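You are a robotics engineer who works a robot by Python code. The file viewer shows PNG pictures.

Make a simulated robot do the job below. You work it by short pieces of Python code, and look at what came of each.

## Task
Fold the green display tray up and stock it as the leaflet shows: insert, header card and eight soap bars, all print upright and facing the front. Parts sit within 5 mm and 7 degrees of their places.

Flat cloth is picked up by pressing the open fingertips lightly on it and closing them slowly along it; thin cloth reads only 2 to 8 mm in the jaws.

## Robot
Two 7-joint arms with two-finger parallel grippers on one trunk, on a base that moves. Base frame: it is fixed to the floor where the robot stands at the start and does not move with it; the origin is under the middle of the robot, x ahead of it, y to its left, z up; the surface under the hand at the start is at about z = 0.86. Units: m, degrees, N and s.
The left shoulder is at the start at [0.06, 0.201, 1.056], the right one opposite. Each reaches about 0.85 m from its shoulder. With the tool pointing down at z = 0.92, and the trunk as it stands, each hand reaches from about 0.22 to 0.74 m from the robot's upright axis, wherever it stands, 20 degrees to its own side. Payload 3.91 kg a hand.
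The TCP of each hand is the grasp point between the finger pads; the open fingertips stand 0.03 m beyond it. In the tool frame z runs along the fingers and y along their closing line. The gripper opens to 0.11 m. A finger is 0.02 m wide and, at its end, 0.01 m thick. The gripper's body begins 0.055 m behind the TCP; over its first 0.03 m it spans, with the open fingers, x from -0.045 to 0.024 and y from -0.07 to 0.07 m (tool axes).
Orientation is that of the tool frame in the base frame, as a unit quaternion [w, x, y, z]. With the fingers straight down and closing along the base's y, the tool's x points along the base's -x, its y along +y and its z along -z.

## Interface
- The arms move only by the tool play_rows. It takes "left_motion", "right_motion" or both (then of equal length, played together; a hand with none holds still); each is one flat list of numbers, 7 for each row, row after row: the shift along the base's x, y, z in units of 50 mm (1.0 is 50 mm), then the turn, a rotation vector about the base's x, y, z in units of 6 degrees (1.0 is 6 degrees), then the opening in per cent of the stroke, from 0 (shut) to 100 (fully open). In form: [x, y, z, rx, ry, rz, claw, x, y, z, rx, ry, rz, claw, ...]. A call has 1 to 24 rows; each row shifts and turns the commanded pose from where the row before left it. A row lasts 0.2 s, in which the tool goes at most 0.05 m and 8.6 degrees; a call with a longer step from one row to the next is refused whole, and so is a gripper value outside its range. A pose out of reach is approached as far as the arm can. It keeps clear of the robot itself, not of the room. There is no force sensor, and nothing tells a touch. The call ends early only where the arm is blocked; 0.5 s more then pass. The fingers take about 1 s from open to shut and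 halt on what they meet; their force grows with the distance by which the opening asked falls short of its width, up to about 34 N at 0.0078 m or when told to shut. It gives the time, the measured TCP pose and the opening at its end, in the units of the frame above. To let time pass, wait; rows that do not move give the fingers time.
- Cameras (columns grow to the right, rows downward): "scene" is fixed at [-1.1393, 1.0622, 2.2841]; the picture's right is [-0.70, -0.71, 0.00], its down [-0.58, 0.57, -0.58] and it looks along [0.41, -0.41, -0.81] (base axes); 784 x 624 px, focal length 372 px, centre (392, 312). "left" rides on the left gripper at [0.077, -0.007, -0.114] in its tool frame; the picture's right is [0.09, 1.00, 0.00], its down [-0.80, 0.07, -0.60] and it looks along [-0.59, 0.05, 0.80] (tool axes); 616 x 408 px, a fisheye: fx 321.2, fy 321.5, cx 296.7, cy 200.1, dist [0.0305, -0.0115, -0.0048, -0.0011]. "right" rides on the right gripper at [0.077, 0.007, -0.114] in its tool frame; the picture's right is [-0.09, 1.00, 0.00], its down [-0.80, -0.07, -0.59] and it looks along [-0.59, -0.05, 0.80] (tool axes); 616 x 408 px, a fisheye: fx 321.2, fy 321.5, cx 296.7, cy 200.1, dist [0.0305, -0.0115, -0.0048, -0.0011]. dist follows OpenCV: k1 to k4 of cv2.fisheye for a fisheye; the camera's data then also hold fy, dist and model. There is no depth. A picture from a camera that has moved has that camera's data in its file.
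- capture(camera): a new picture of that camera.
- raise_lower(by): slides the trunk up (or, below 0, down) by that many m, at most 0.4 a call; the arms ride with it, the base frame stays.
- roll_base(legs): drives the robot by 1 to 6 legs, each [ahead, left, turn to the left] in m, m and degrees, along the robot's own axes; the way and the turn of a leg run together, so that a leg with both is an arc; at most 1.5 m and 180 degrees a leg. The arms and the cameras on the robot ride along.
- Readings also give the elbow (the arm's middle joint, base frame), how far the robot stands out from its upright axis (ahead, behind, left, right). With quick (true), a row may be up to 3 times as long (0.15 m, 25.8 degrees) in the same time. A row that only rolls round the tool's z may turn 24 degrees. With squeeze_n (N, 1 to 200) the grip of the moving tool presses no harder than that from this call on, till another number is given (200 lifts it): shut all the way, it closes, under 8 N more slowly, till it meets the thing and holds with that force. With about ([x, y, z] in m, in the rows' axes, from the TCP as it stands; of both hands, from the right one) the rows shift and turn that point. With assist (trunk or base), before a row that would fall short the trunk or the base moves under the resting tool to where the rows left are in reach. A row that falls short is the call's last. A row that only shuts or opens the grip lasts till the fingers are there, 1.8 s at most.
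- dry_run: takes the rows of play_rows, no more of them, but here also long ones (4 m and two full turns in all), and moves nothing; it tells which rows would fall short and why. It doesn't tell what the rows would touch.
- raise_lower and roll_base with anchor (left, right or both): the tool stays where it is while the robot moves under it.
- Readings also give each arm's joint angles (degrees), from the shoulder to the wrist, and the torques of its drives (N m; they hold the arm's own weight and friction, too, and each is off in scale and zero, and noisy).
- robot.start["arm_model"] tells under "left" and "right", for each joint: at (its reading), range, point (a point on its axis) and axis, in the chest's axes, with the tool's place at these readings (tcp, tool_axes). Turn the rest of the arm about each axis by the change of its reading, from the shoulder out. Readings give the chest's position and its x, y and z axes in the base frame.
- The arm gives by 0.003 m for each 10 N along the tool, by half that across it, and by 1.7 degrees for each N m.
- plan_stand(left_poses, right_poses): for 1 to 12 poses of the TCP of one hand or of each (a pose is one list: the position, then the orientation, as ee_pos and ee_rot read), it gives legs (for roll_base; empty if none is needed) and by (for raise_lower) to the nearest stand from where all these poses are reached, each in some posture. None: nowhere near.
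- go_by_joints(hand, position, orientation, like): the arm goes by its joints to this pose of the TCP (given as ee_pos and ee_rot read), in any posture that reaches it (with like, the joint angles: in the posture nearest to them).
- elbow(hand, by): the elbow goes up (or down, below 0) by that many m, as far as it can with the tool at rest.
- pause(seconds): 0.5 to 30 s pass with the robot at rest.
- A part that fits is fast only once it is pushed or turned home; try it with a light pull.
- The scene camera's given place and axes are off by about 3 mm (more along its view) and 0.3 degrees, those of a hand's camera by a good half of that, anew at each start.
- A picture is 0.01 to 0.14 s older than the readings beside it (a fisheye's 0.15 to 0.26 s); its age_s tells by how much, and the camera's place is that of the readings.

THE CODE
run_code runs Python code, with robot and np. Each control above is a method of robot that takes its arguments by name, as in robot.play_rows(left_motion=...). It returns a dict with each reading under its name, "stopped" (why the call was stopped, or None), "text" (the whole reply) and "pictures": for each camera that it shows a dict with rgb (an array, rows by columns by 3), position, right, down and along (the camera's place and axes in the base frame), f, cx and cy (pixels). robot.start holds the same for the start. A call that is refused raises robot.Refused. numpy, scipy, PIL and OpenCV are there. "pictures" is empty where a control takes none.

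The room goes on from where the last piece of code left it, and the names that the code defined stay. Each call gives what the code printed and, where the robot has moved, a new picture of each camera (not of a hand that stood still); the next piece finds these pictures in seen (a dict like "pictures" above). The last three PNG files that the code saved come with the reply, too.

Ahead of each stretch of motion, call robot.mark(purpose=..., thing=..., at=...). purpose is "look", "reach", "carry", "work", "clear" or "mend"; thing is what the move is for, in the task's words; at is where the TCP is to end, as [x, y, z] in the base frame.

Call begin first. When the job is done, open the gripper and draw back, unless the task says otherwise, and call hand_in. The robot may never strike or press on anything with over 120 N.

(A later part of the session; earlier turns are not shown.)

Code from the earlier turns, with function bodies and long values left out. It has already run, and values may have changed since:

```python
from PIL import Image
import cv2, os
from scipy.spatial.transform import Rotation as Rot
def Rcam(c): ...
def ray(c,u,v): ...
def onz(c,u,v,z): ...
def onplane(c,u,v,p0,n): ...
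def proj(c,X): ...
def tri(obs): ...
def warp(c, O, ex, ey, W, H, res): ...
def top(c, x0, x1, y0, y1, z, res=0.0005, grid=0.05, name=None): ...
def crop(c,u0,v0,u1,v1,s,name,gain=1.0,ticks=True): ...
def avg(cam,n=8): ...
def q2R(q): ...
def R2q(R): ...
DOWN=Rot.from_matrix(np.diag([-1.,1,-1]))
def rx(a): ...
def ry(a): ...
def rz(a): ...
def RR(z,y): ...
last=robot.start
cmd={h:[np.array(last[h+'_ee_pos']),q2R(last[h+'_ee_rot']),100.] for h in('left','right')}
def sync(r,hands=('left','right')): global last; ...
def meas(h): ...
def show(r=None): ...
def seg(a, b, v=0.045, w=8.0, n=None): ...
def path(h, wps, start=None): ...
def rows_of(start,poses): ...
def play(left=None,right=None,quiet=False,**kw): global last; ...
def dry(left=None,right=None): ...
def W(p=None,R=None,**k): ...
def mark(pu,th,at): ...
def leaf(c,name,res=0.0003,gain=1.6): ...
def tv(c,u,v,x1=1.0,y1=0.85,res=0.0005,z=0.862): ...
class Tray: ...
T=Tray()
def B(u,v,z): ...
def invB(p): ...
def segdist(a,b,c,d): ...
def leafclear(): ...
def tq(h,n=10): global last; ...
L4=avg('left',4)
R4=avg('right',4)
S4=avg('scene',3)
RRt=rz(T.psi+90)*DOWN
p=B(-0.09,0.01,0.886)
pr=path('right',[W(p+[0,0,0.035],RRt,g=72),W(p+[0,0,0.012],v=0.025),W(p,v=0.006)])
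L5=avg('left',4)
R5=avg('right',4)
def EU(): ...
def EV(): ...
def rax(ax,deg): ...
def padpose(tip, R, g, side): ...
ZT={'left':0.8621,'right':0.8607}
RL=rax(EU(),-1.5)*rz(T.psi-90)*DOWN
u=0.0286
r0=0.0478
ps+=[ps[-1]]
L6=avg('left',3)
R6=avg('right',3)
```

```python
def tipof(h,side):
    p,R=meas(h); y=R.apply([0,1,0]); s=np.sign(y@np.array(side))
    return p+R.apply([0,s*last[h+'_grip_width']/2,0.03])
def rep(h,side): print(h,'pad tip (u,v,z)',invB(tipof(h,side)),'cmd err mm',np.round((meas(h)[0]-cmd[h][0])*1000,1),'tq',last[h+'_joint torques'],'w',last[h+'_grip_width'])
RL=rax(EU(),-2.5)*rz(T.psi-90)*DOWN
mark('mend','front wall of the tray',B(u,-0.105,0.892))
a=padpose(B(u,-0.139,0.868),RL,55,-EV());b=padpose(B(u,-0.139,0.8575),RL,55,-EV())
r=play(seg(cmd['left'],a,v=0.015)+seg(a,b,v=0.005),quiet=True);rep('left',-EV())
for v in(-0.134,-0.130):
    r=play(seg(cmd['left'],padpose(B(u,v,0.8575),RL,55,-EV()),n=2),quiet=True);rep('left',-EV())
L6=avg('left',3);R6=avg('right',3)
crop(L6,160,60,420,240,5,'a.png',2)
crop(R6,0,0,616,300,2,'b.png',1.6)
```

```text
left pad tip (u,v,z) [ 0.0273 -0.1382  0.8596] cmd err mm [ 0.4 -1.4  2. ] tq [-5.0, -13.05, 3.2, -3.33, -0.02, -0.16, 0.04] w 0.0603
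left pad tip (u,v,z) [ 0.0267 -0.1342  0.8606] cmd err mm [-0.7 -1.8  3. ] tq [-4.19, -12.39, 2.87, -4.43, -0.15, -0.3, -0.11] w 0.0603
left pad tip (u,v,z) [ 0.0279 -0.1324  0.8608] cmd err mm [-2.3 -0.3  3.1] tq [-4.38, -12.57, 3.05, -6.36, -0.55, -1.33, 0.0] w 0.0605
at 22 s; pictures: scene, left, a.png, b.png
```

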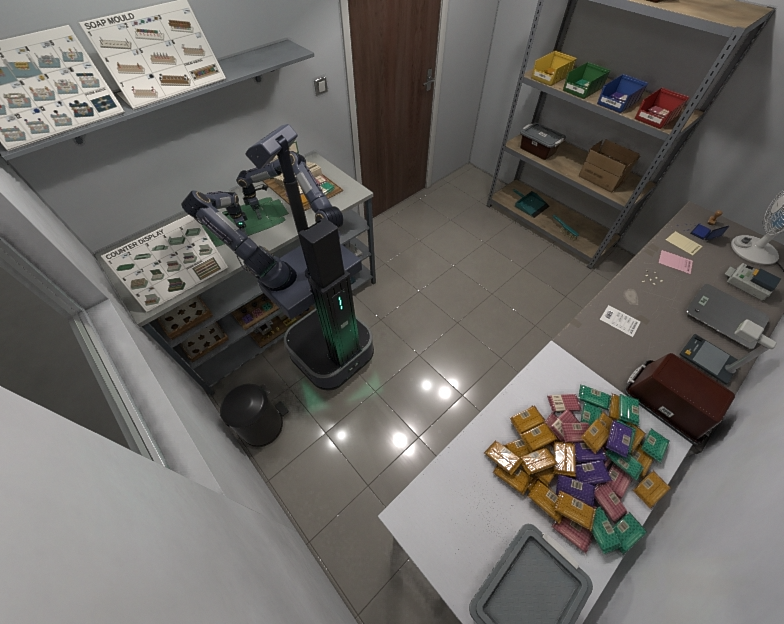

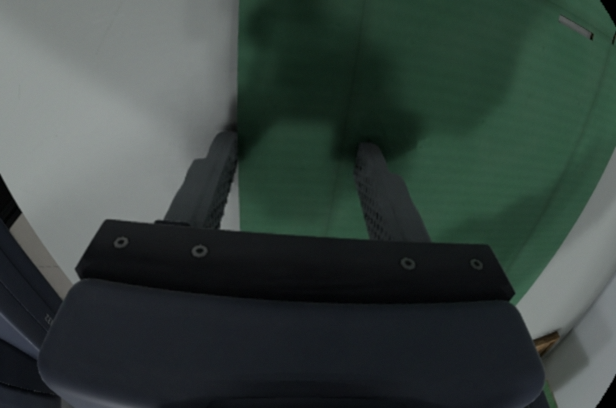

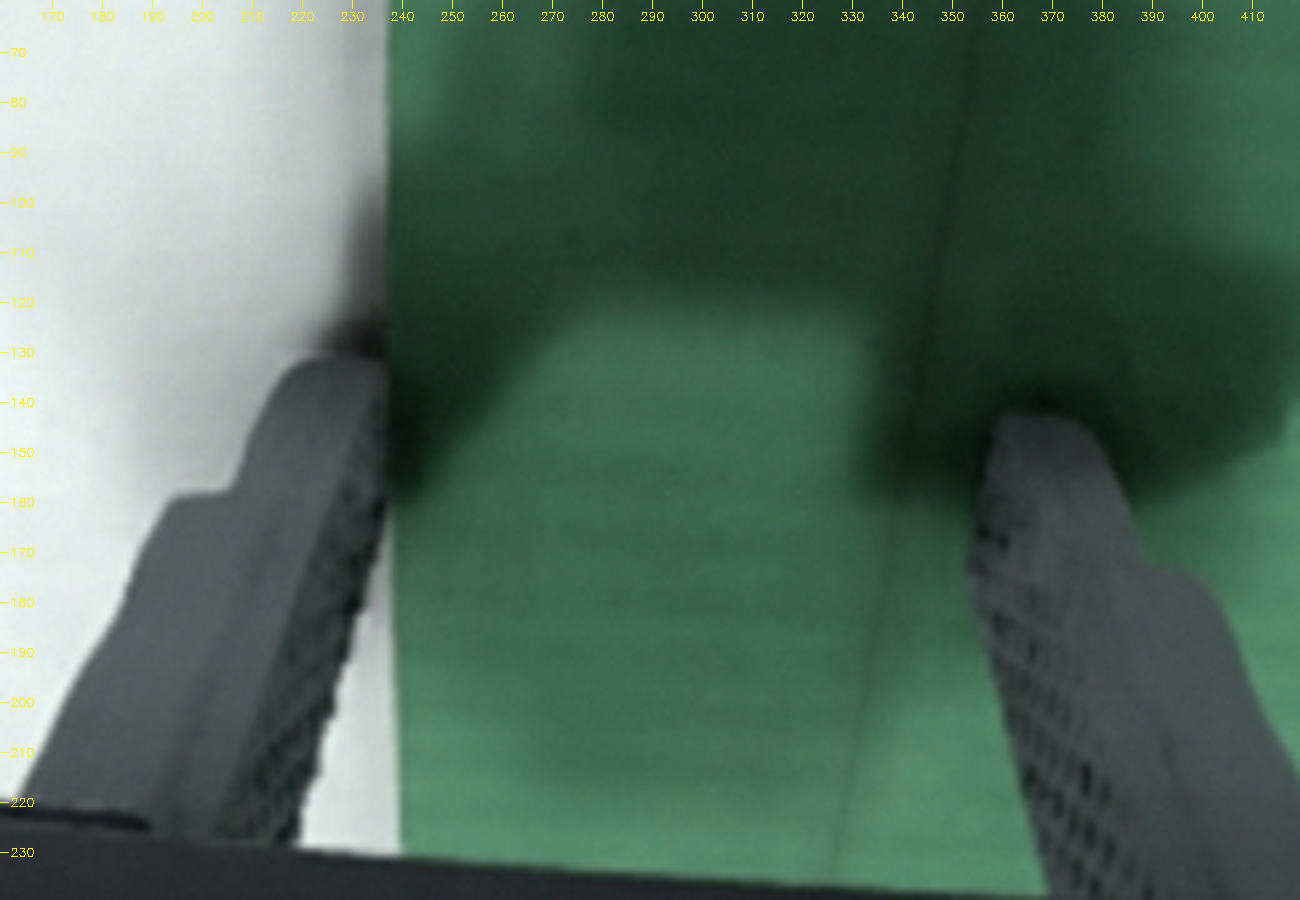

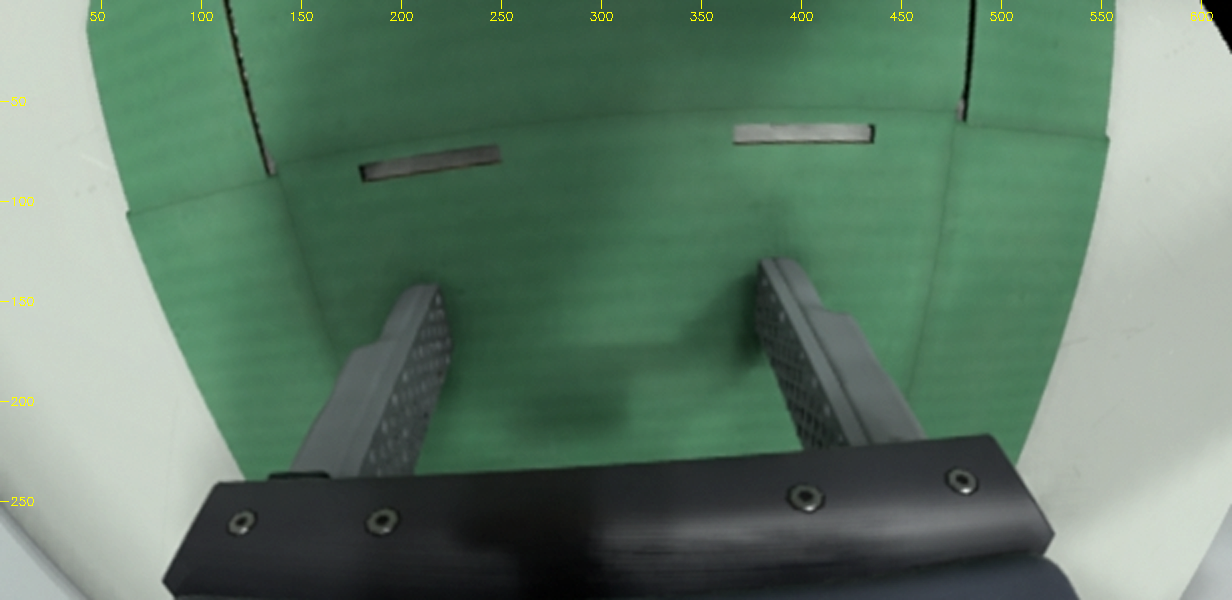

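```python
r0=0.0455;zc=0.8580
ps=[padpose(B(u,-0.0835-r0*np.cos(th),zc+r0*np.sin(th)),RL,55,-EV()) for th in np.radians([0,3,7,11,16])]
mark('work','front wall of the tray',ps[-1][0])
r=play(ps,quiet=True);rep('left',-EV())
L6=avg('left',3);R6=avg('right',3)
crop(L6,160,60,420,240,5,'a.png',2)
crop(R6,0,0,616,300,2,'b.png',1.6)
```

```text
left pad tip (u,v,z) [ 0.0261 -0.1273  0.8716] cmd err mm [-0.5 -2.4  1. ] tq [-4.93, -14.71, 3.36, -3.81, 0.0, -0.1, 0.05] w 0.0607
at 24 s; pictures: scene, left, a.png, b.png
```

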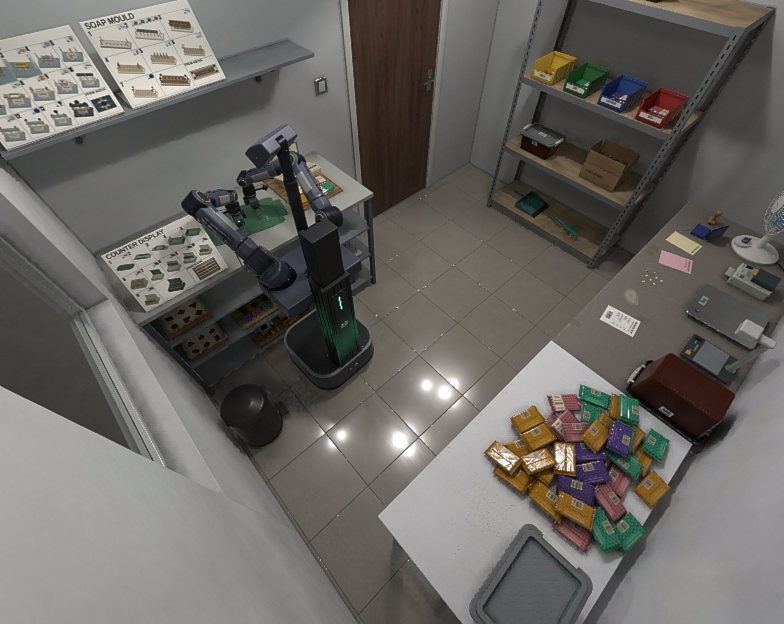

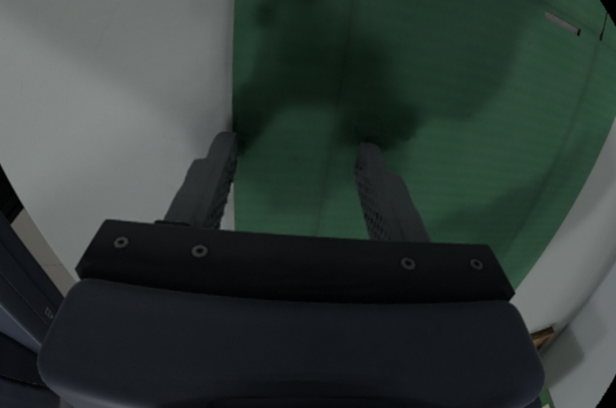

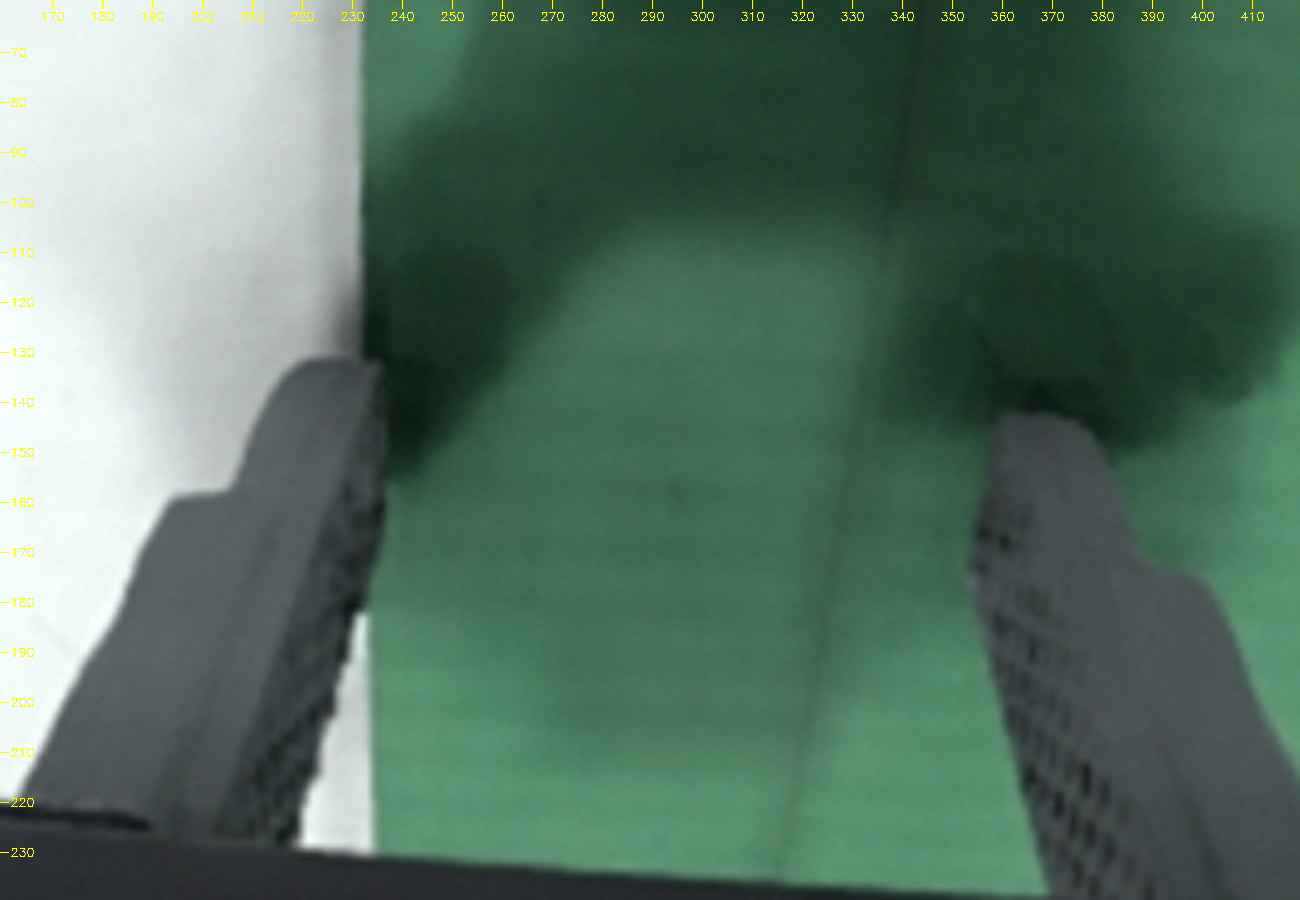

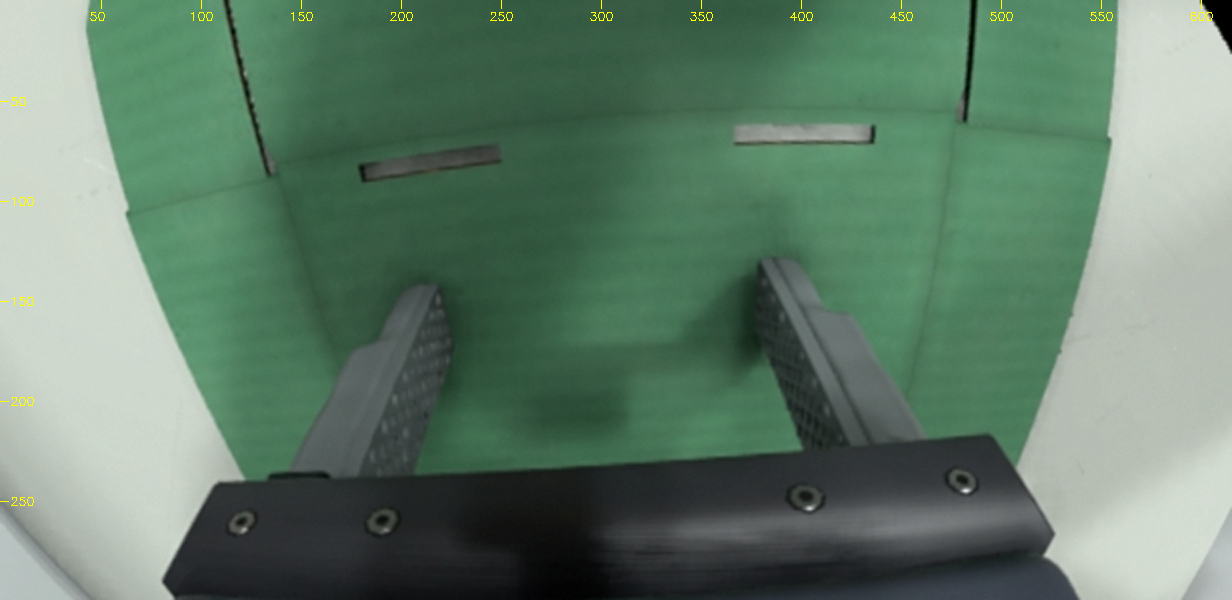

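```python
a=crop(R5,470,0,590,240,5,'a.png',1.5);b=crop(R6,470,0,590,240,5,'a.png',1.5)
Image.fromarray(np.hstack([a,b])).save('a.png')
def edge_u(c,row,u0,u1):
    g=c['rgb'][row-2:row+3,u0:u1,0].astype(float).mean(0); m=(g[:3].mean()+g[-3:].mean())/2
    i=np.where((g[:-1]-m)*(g[1:]-m)<=0)[0][0]; return u0+i+(m-g[i])/(g[i+1]-g[i])
for row in (10,40,90,120,150,190):
    print(row,[round(edge_u(c,row,505,575),2) for c in(R5,R6)],[invB(onz(c,edge_u(c,row,505,575),row,0.8635)) for c in(R5,R6)])
for c in(L5,L6):
    print([invB(onz(c,edge_u(c,row,215,260),row,0.8635)) for row in(10,60,100)],invB(c['position']))
print(invB(R6['position']))
```

```text
10 [np.float64(556.55), np.float64(558.4)] [array([-0.167 , -0.1297,  0.8635]), array([-0.1668, -0.1294,  0.8635])]
40 [np.float64(554.85), np.float64(556.47)] [array([-0.1504, -0.1307,  0.8635]), array([-0.1502, -0.1302,  0.8635])]
90 [np.float64(550.34), np.float64(551.93)] [array([-0.1219, -0.1337,  0.8635]), array([-0.1216, -0.133 ,  0.8635])]
120 [np.float64(544.04), np.float64(545.51)] [array([-0.1034, -0.1341,  0.8635]), array([-0.1031, -0.1333,  0.8635])]
150 [np.float64(535.85), np.float64(537.27)] [array([-0.0835, -0.134 ,  0.8635]), array([-0.0833, -0.1331,  0.8635])]
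190 [np.float64(523.15), np.float64(524.24)] [array([-0.0541, -0.134 ,  0.8635]), array([-0.0539, -0.1328,  0.8635])]
[array([ 0.0984, -0.1351,  0.8635]), array([ 0.0759, -0.135 ,  0.8635]), array([ 0.0566, -0.1381,  0.8635])] [ 0.1066 -0.1123  1.0071]
[array([ 0.0969, -0.1318,  0.8635]), array([ 0.0729, -0.132 ,  0.8635]), array([ 0.0525, -0.132 ,  0.8635])] [ 0.1062 -0.1105  1.017 ]
[-0.1658  0.0043  1.0068]
at 24 s; pictures: a.png
```

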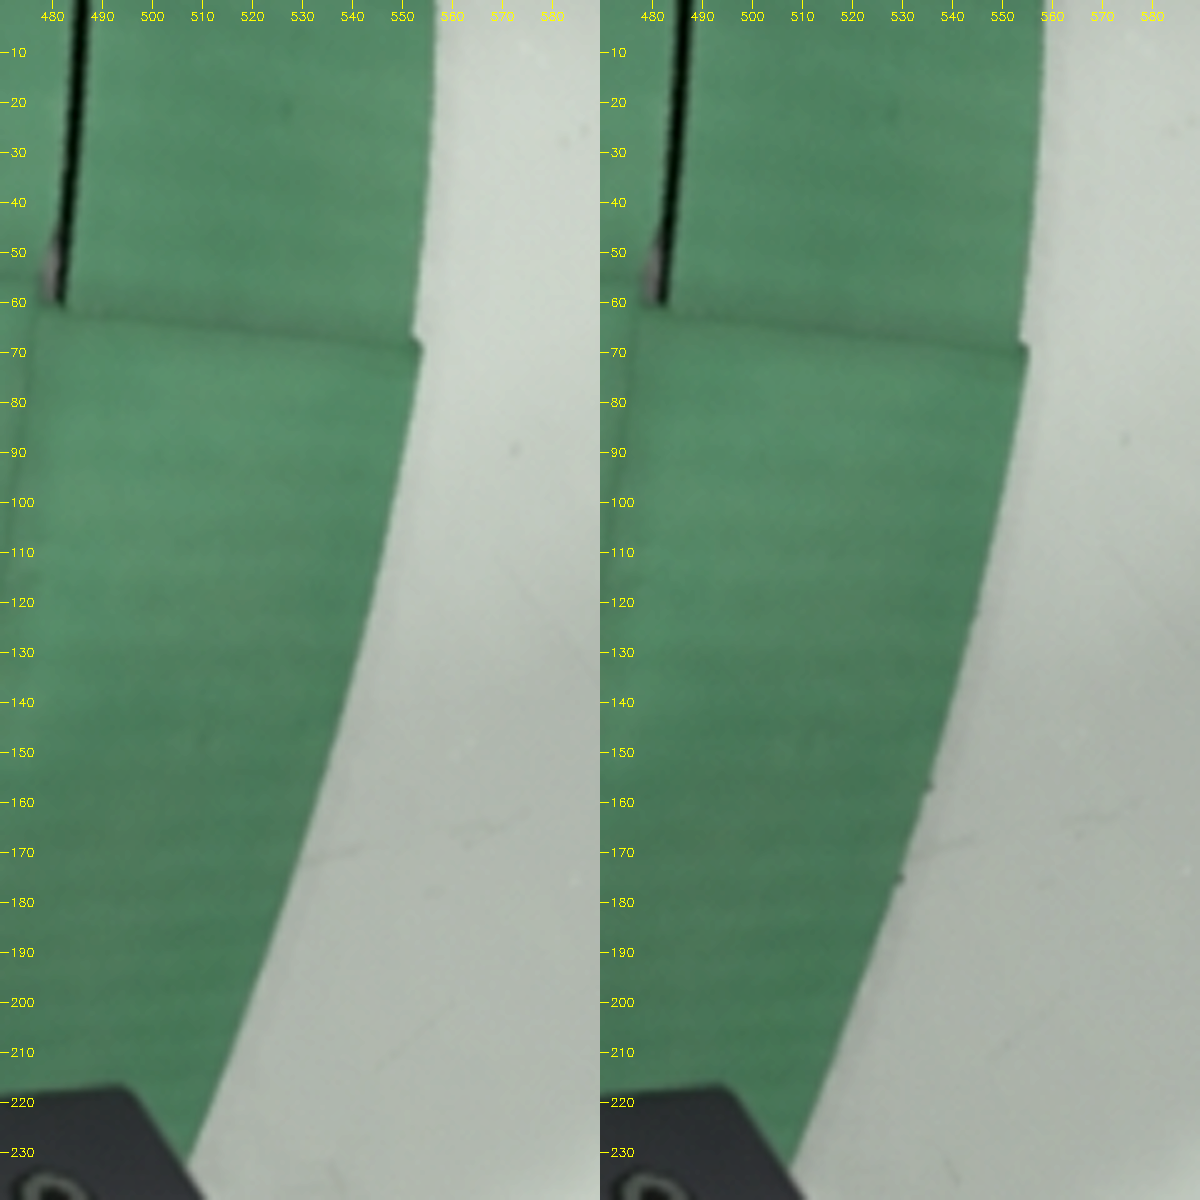

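```python
RL=rax(EU(),-7.5)*rz(T.psi-90)*DOWN
mark('mend','front wall of the tray',B(u,-0.105,0.892))
a=padpose(B(u,-0.139,0.870),RL,55,-EV());b=padpose(B(u,-0.138,0.8565),RL,55,-EV())
r=play(seg(cmd['left'],a,v=0.015)+seg(a,b,v=0.007),quiet=True);rep('left',-EV())
r=play(seg(cmd['left'],padpose(B(u,-0.128,0.8575),RL,55,-EV()),n=2),quiet=True);rep('left',-EV())
L6b=avg('left',2);R6b=avg('right',2)
crop(L6b,160,60,420,240,5,'a.png',2)
r0=0.0445;zc=0.858
ps=[padpose(B(u,-0.0835-r0*np.cos(th),zc+r0*np.sin(th)),RL,55,-EV()) for th in np.radians([14,32,50,68])]
mark('work','front wall of the tray',ps[-1][0])
r=play(ps,quiet=True);rep('left',-EV())
```

```text
left pad tip (u,v,z) [ 0.0274 -0.1395  0.8616] cmd err mm [-1.5 -0.9  4.9] tq [-2.93, -10.11, 2.5, -3.39, -0.17, -0.5, -0.05] w 0.0604
left pad tip (u,v,z) [ 0.0267 -0.1306  0.8611] cmd err mm [-2.2 -1.5  3.3] tq [-4.24, -12.31, 2.87, -5.48, -0.53, -1.07, -0.06] w 0.0611
left pad tip (u,v,z) [ 0.027  -0.1002  0.8998] cmd err mm [-0.5 -1.5  0.5] tq [-5.08, -14.37, 3.61, -5.03, -0.08, 0.0, -0.05] w 0.0604
at 27 s; pictures: scene, left, a.png
```

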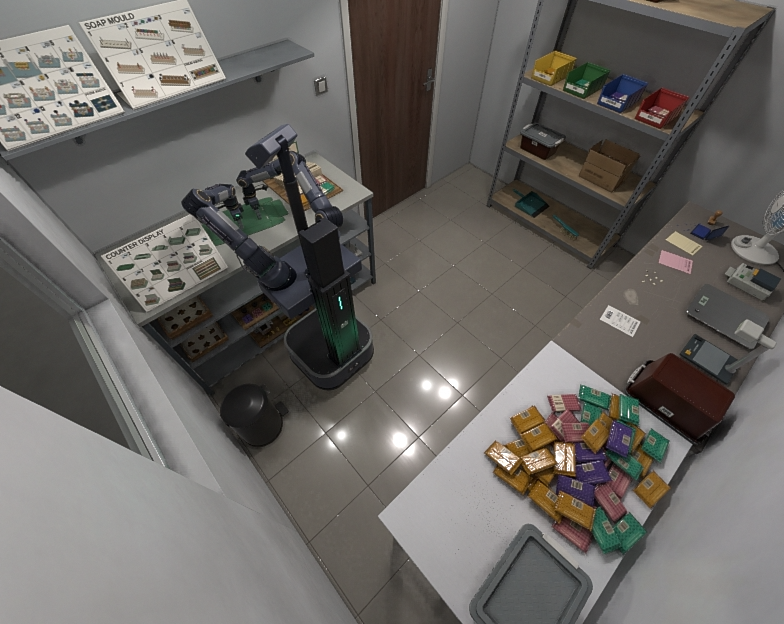

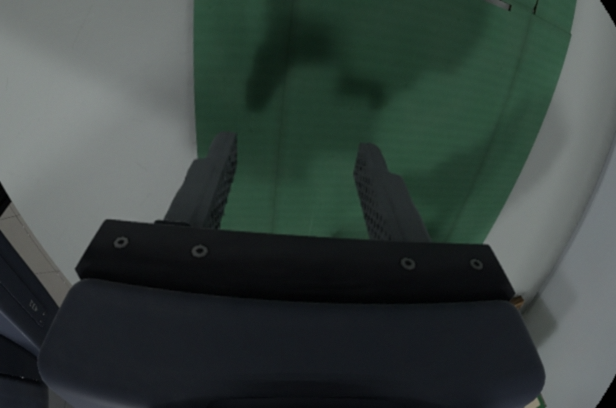

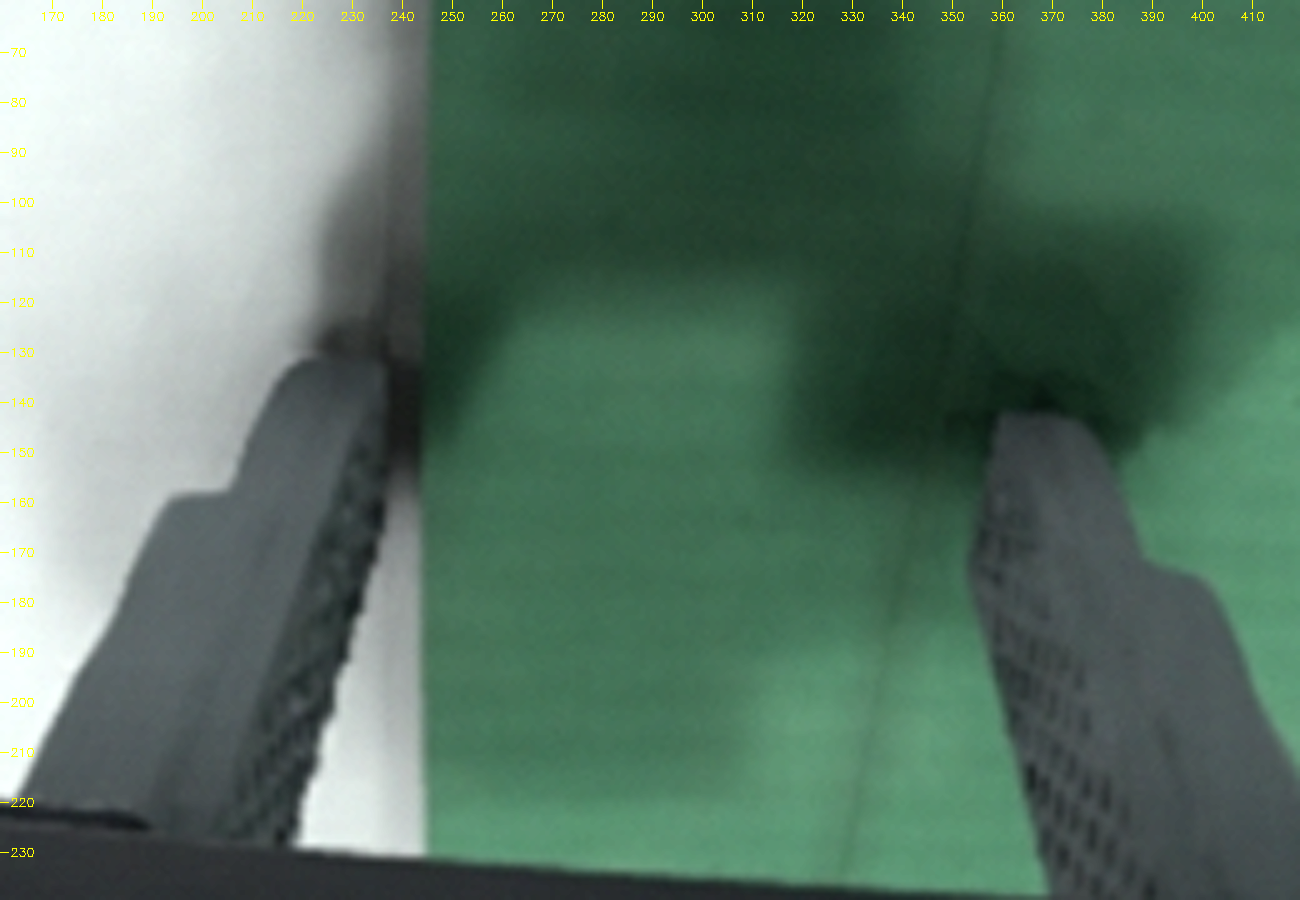

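```python
L7=avg('left',3);R7=avg('right',3)
for row in (10,90,150,190):
    print(row,[round(edge_u(c,row,505,575),2) for c in(R5,R6,R6b,R7)])
def dark_u(c,row,u0,u1):
    g=cv2.GaussianBlur(c['rgb'][row-6:row+7,u0-10:u1+10,1].astype(float).mean(0)[None],(0,0),1.0)[0]; g=(g-cv2.GaussianBlur(g[None],(0,0),5)[0])[10:-10]
    return u0+np.argmin(g)
for n,c,(a,b),(a2,b2) in(('L5',L5,(215,260),(340,370)),('L6',L6,(215,260),(325,360)),('L6b',L6b,(238,260),(340,372)),('L7',L7,(180,215),(270,305))):
    print(n,[invB(onz(c,edge_u(c,row,a,b),row,0.8635))[:2] for row in(10,50)],[invB(onz(c,dark_u(c,row,a2,b2),row,0.8635))[:2] for row in(10,50)],invB(c['position']))
a=crop(L6b,0,0,616,240,2,'a.png',2);b=crop(L7,0,0,616,240,2,'a.png',2);c=crop(R7,0,0,616,240,2,'a.png',1.5)
Image.fromarray(np.vstack([a,b,c])).save('a.png')
```

```text
10 [np.float64(556.55), np.float64(558.4), np.float64(558.43), np.float64(557.81)]
90 [np.float64(550.34), np.float64(551.93), np.float64(551.92), np.float64(551.14)]
150 [np.float64(535.85), np.float64(537.27), np.float64(537.25), np.float64(535.86)]
190 [np.float64(523.15), np.float64(524.24), np.float64(524.2), np.float64(522.74)]
L5 [array([ 0.0984, -0.1351]), array([ 0.0805, -0.1351])] [array([ 0.1023, -0.083 ]), array([ 0.0842, -0.0829])] [ 0.1066 -0.1123  1.0071]
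L6 [array([ 0.0969, -0.1318]), array([ 0.0778, -0.132 ])] [array([ 0.1011, -0.0788]), array([ 0.0817, -0.0786])] [ 0.1062 -0.1105  1.017 ]
L6b [array([ 0.097 , -0.1272]), array([ 0.0793, -0.1273])] [array([ 0.1018, -0.0749]), array([ 0.083 , -0.0753])] [ 0.1058 -0.124   1.0068]
L7 [array([ 0.0955, -0.1256]), array([ 0.0729, -0.1259])] [array([ 0.0963, -0.0731]), array([ 0.0735, -0.0729])] [ 0.1062 -0.0945  1.0459]
at 27 s; pictures: a.png
```

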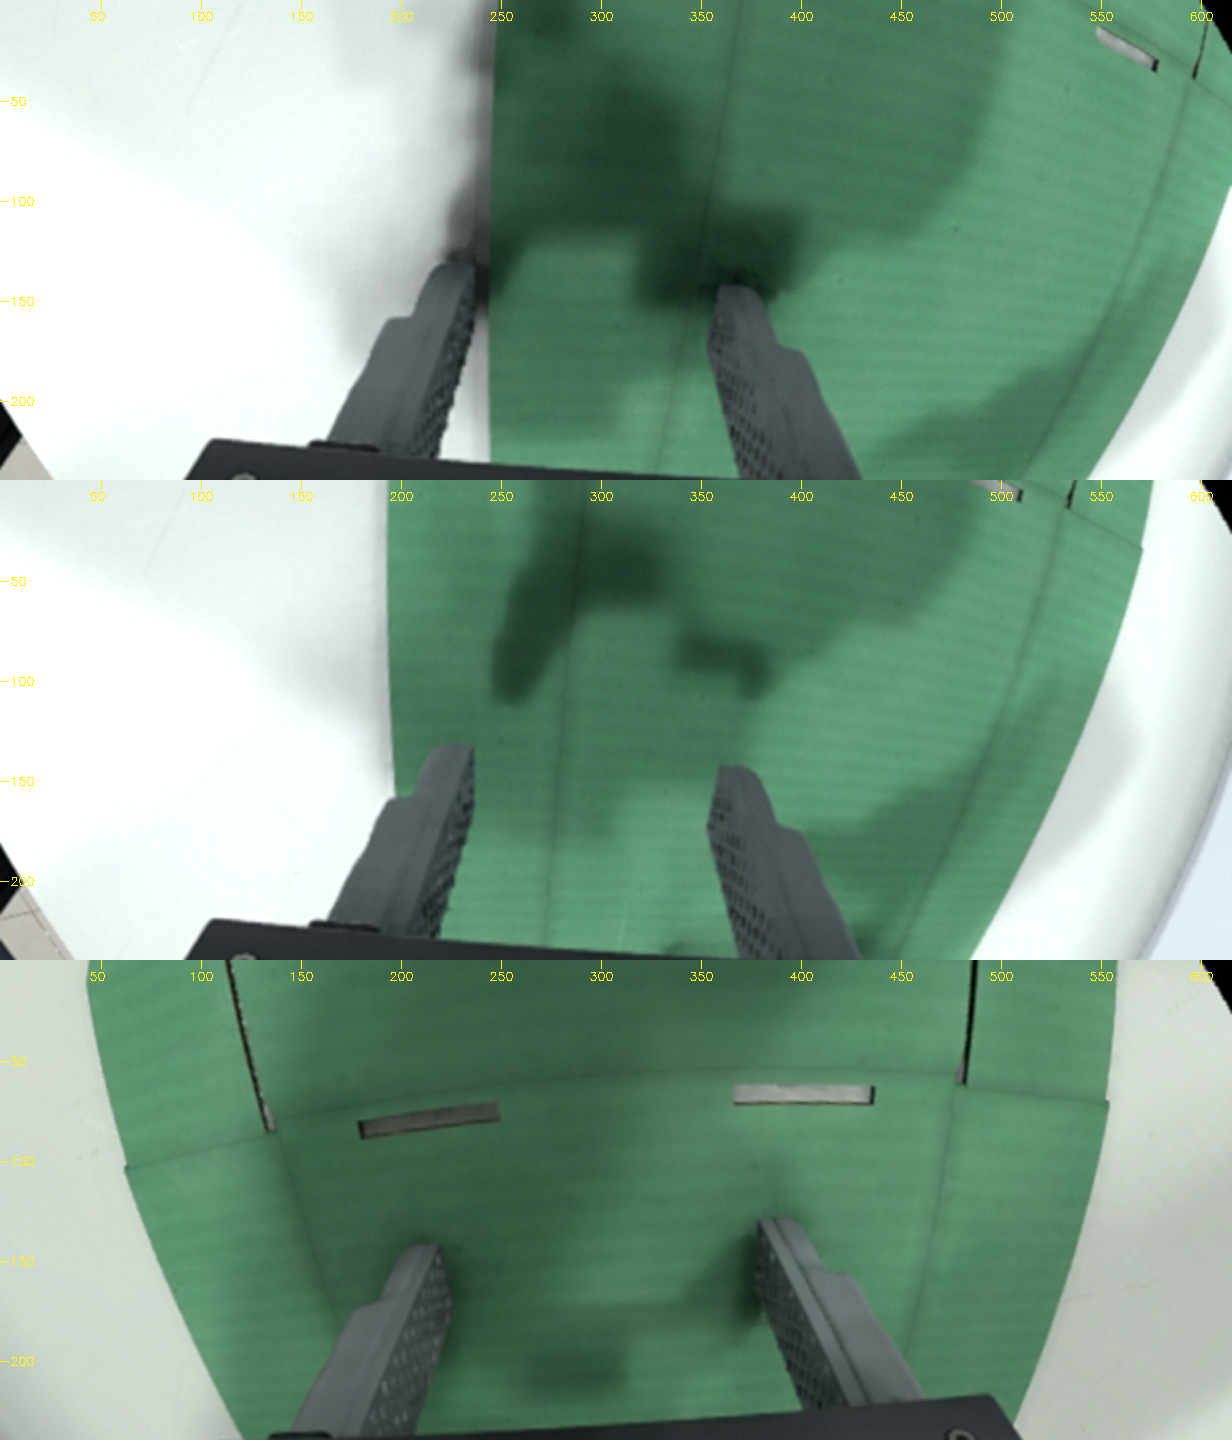

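```python
print(last['text'])
S7=avg('scene',8)
a=top(S4,0.45,0.85,0.15,0.8,0.863,0.0006,0.05);b=top(S7,0.45,0.85,0.15,0.8,0.863,0.0006,0.05)
Image.fromarray(np.vstack([a,b])).save('a.png')
ims=[top(c,0.4,0.85,0.45,0.7,0.8635,0.0006,0.05) for c in(L5,L6,L6b,L7)]
Image.fromarray(np.clip(np.hstack(ims)*1.8,0,255).astype(np.uint8)).save('b.png')
```

```text
time_s: 26.7
left_ee_pos: [0.5698, 0.5433, 0.9335]
left_ee_rot: [0.052, 0.786, 0.614, 0.04]
left_grip_width: 0.0604
left_joint angles: [-2.0, 45.4, 23.8, 89.6, -45.3, 56.1, -57.5]
left_joint torques: [-5.08, -14.37, 3.61, -5.03, -0.08, 0.0, -0.05]
left_elbow: [0.3433, 0.7459, 1.2824]
right_ee_pos: [0.6259, 0.4111, 0.8927]
right_ee_rot: [0.001, -0.614, 0.79, 0.001]
right_grip_width: 0.0788
right_joint angles: [-1.5, 61.7, 27.8, 67.8, -47.3, 69.0, -34.9]
right_joint torques: [-3.69, -9.42, 1.27, -0.09, 0.23, 0.36, -0.3]
right_elbow: [0.4042, 0.2199, 1.2091]
left joints allow a turn about the tool's z of: [120.0, -300.0]
trunk travel left (down, up): [-0.5, 0.09]
robot x, y, heading: [0.0401, 0.4692, 0.2]
stands out: [0.641, 0.287, 0.35, 0.329]
chest position: [0.0462, 0.4668, 1.0565]
chest axes: [[1.0, 0.0037, -0.0019], [-0.0037, 1.0, -0.0001], [0.0019, 0.0002, 1.0]]
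at 27 s; pictures: a.png, b.png
```

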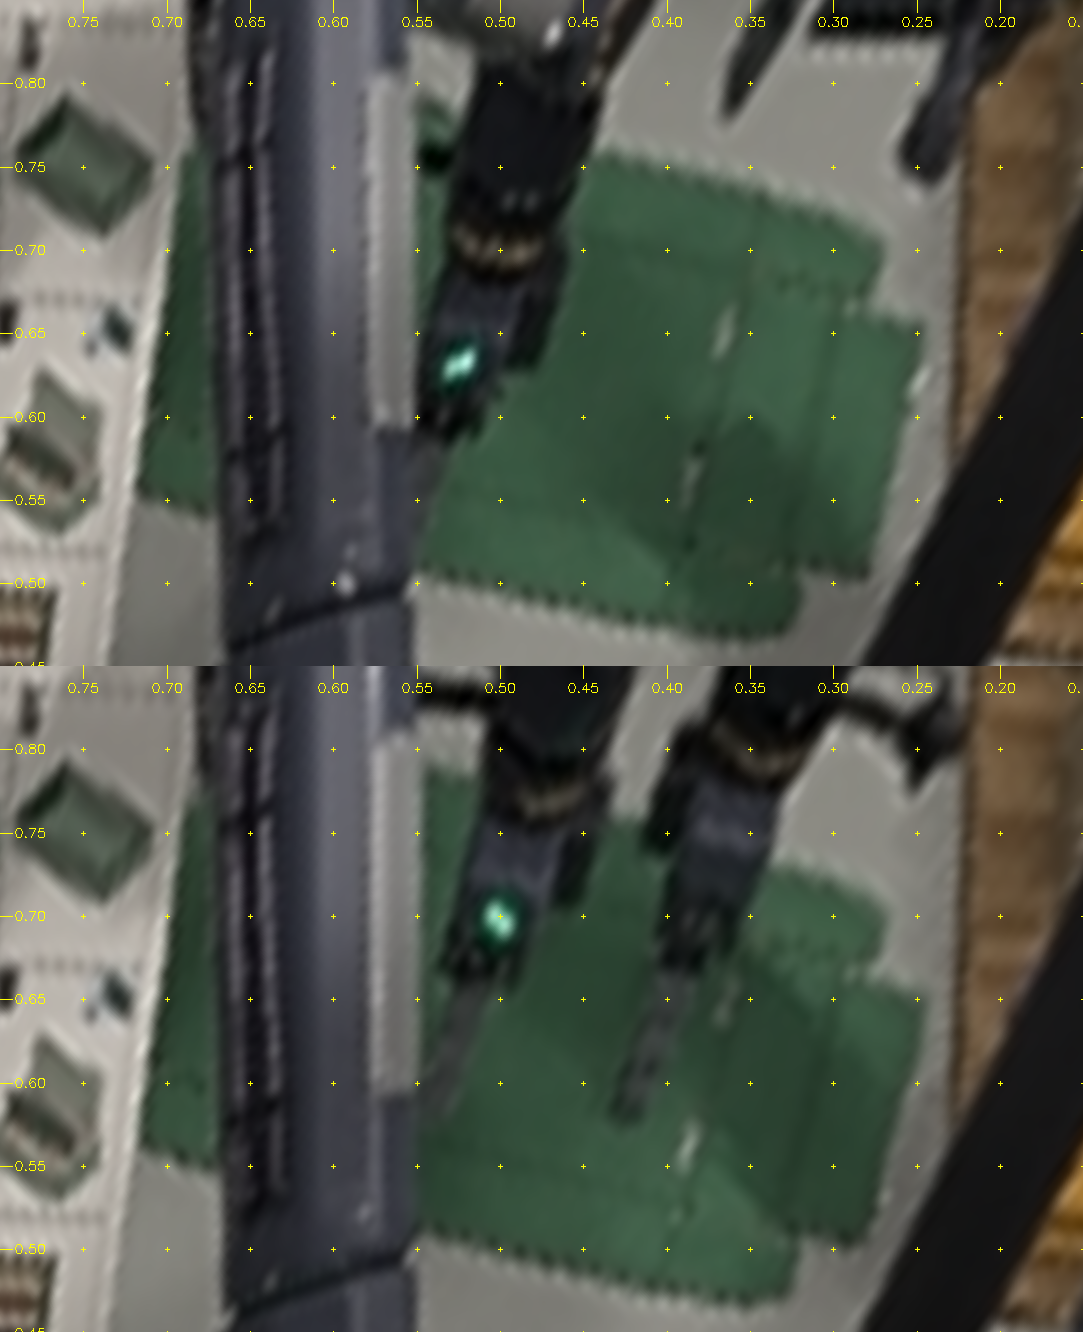

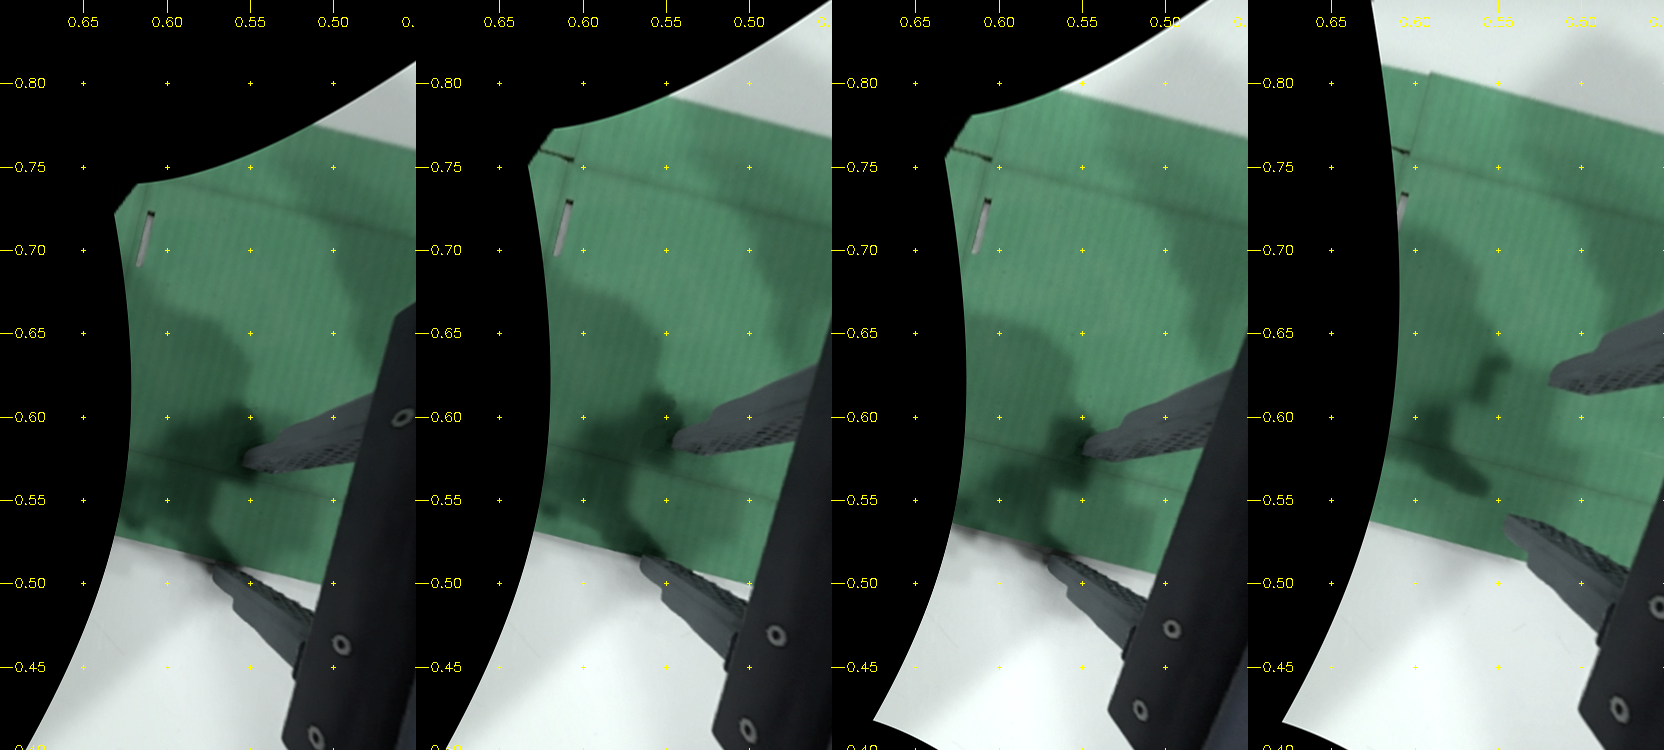

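```python
T.psi=-15.5;T.c=np.array([0.6354,0.4994])+0.0072*np.array([0.966,-0.26])
print([invB(onz(L7,edge_u(L7,row,180,215),row,0.8635))[:2] for row in(10,50,100)],[invB(onz(R7,edge_u(R7,row,505,575),row,0.8645))[:2] for row in(90,150,190)])
u=0.02
RL=rax(EU(),-5)*rz(T.psi-90)*DOWN
mark('mend','front wall of the tray',B(u,-0.095,0.892))
a=padpose(B(u,-0.143,0.873),RL,55,-EV());b=padpose(B(u,-0.140,0.8590),RL,55,-EV())
pl=seg(cmd['left'],a,v=0.02)+seg(a,b,v=0.007)
pr=path('right',[W(d=[0,0,-0.003],n=3)])
r=play(pl,pr,quiet=True);rep('left',-EV());print(r['right_joint torques'])
r=play(seg(cmd['left'],padpose(B(u,-0.123,0.8595),RL,55,-EV()),n=4),quiet=True);rep('left',-EV());print(r['right_ee_pos'],r['right_joint torques'])
L8=avg('left',2);R8=avg('right',2)
crop(L8,160,60,420,240,5,'a.png',2)
print([round(edge_u(R8,row,505,575),2) for row in(10,90,150,190)])
```

```text
[array([ 0.0916, -0.1356]), array([ 0.0691, -0.1352]), array([ 0.0392, -0.1349])] [array([-0.1253, -0.1347]), array([-0.0873, -0.1352]), array([-0.0582, -0.1356])]
left pad tip (u,v,z) [ 0.0194 -0.1403  0.8604] cmd err mm [-0.3 -0.6  1.3] tq [-4.65, -13.18, 3.5, -4.28, 0.05, -0.18, -0.04] w 0.0606
[-2.42, -5.74, -0.57, 0.1, -0.24, -0.4, -0.3]
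left pad tip (u,v,z) [ 0.0225 -0.1289  0.8616] cmd err mm [-3.4  3.1  1.5] tq [-7.62, -15.19, 5.63, -9.06, -0.59, -3.38, 0.24] w 0.0625
[0.6279, 0.41, 0.8931] [-4.59, -4.78, 0.63, 2.41, 0.78, -0.06, -0.23]
[np.float64(559.29), np.float64(550.78), np.float64(534.31), np.float64(520.54)]
at 29 s; pictures: scene, left, a.png
```

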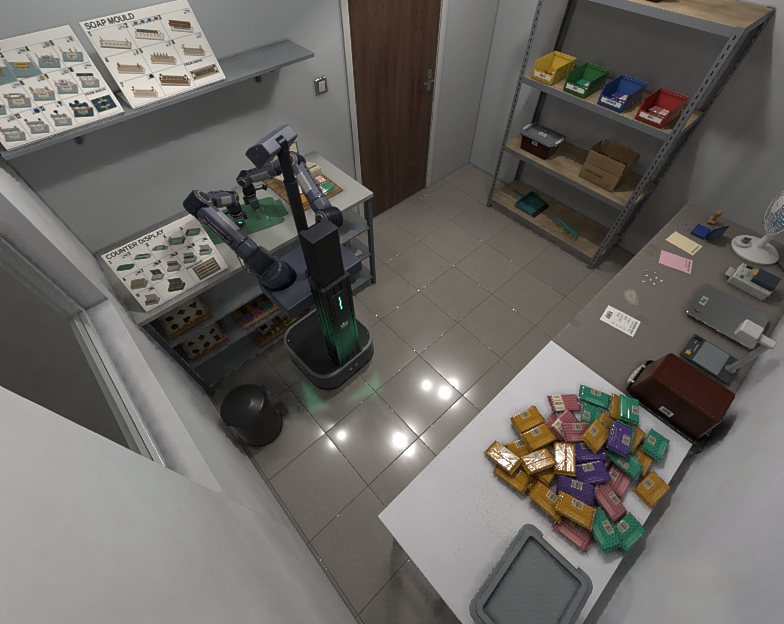

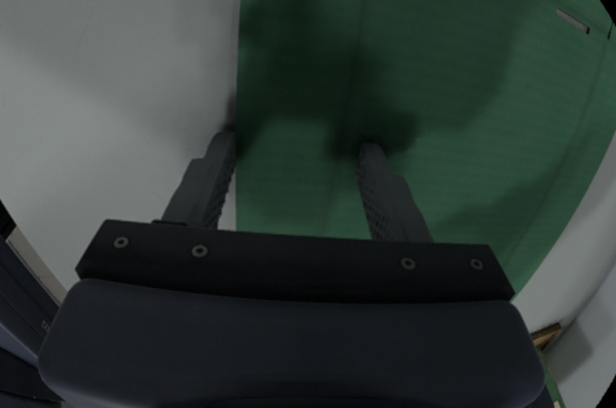

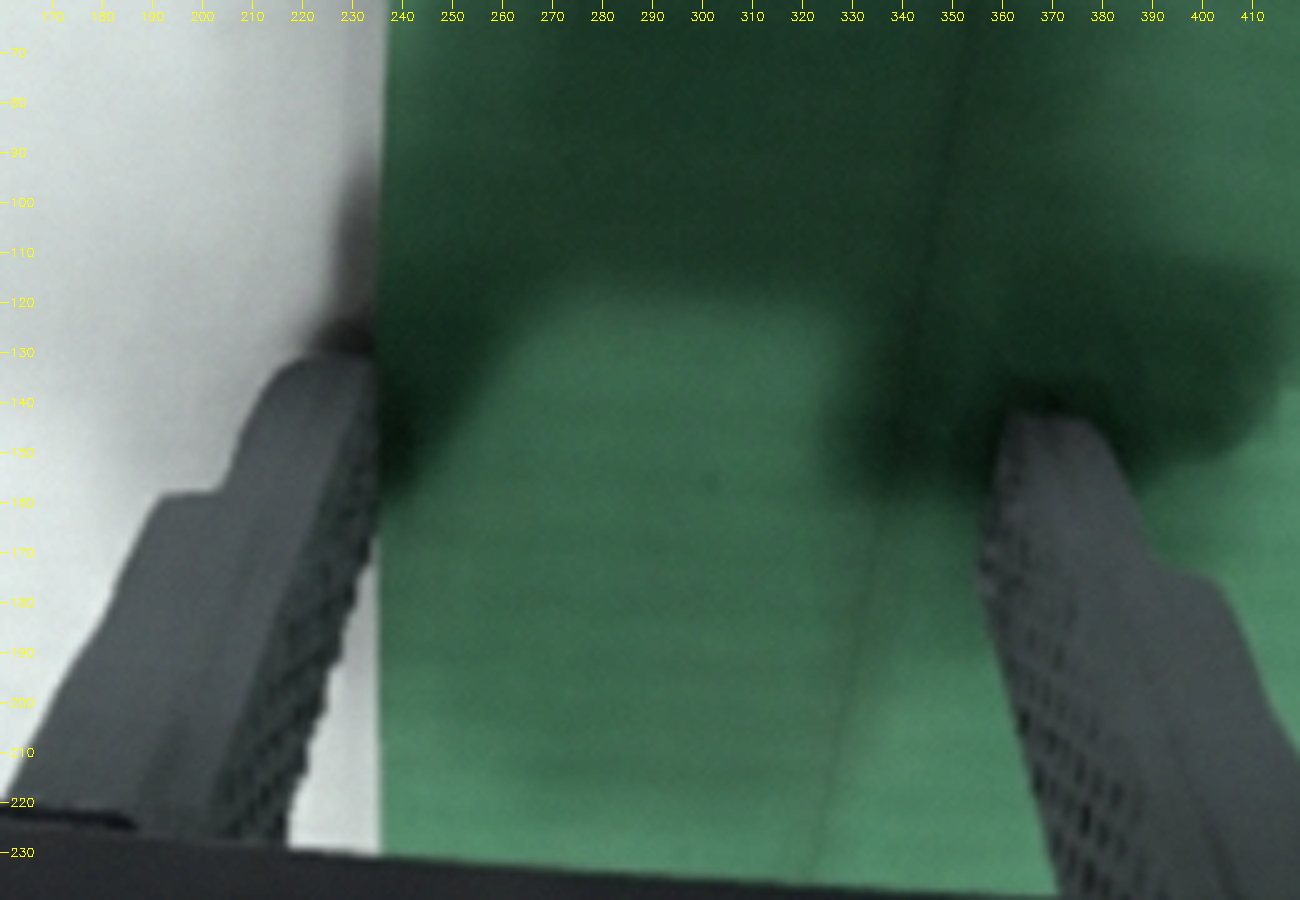

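```python
mark('work','front wall of the tray',B(u,-0.08,0.93))
r=play(seg(cmd['left'],padpose(B(u,-0.1228,0.8685),RL,55,-EV()),n=2),quiet=True);rep('left',-EV());print(r['right_ee_pos'],r['right_joint torques'])
L8=avg('left',2);R8=avg('right',2)
crop(L8,160,60,420,240,5,'a.png',2)
print([round(edge_u(R8,row,505,585),2) for row in(10,90,150,190)])
```

```text
left pad tip (u,v,z) [ 0.023  -0.1287  0.8677] cmd err mm [-3.6  3.6 -1.3] tq [-7.67, -17.0, 6.14, -9.25, -0.56, -2.79, 0.14] w 0.0621
[0.6282, 0.4099, 0.8931] [-4.26, -5.44, 0.82, 2.6, 0.8, 0.14, -0.3]
[np.float64(566.62), np.float64(559.13), np.float64(542.03), np.float64(527.65)]
at 30 s; pictures: scene, left, a.png
```

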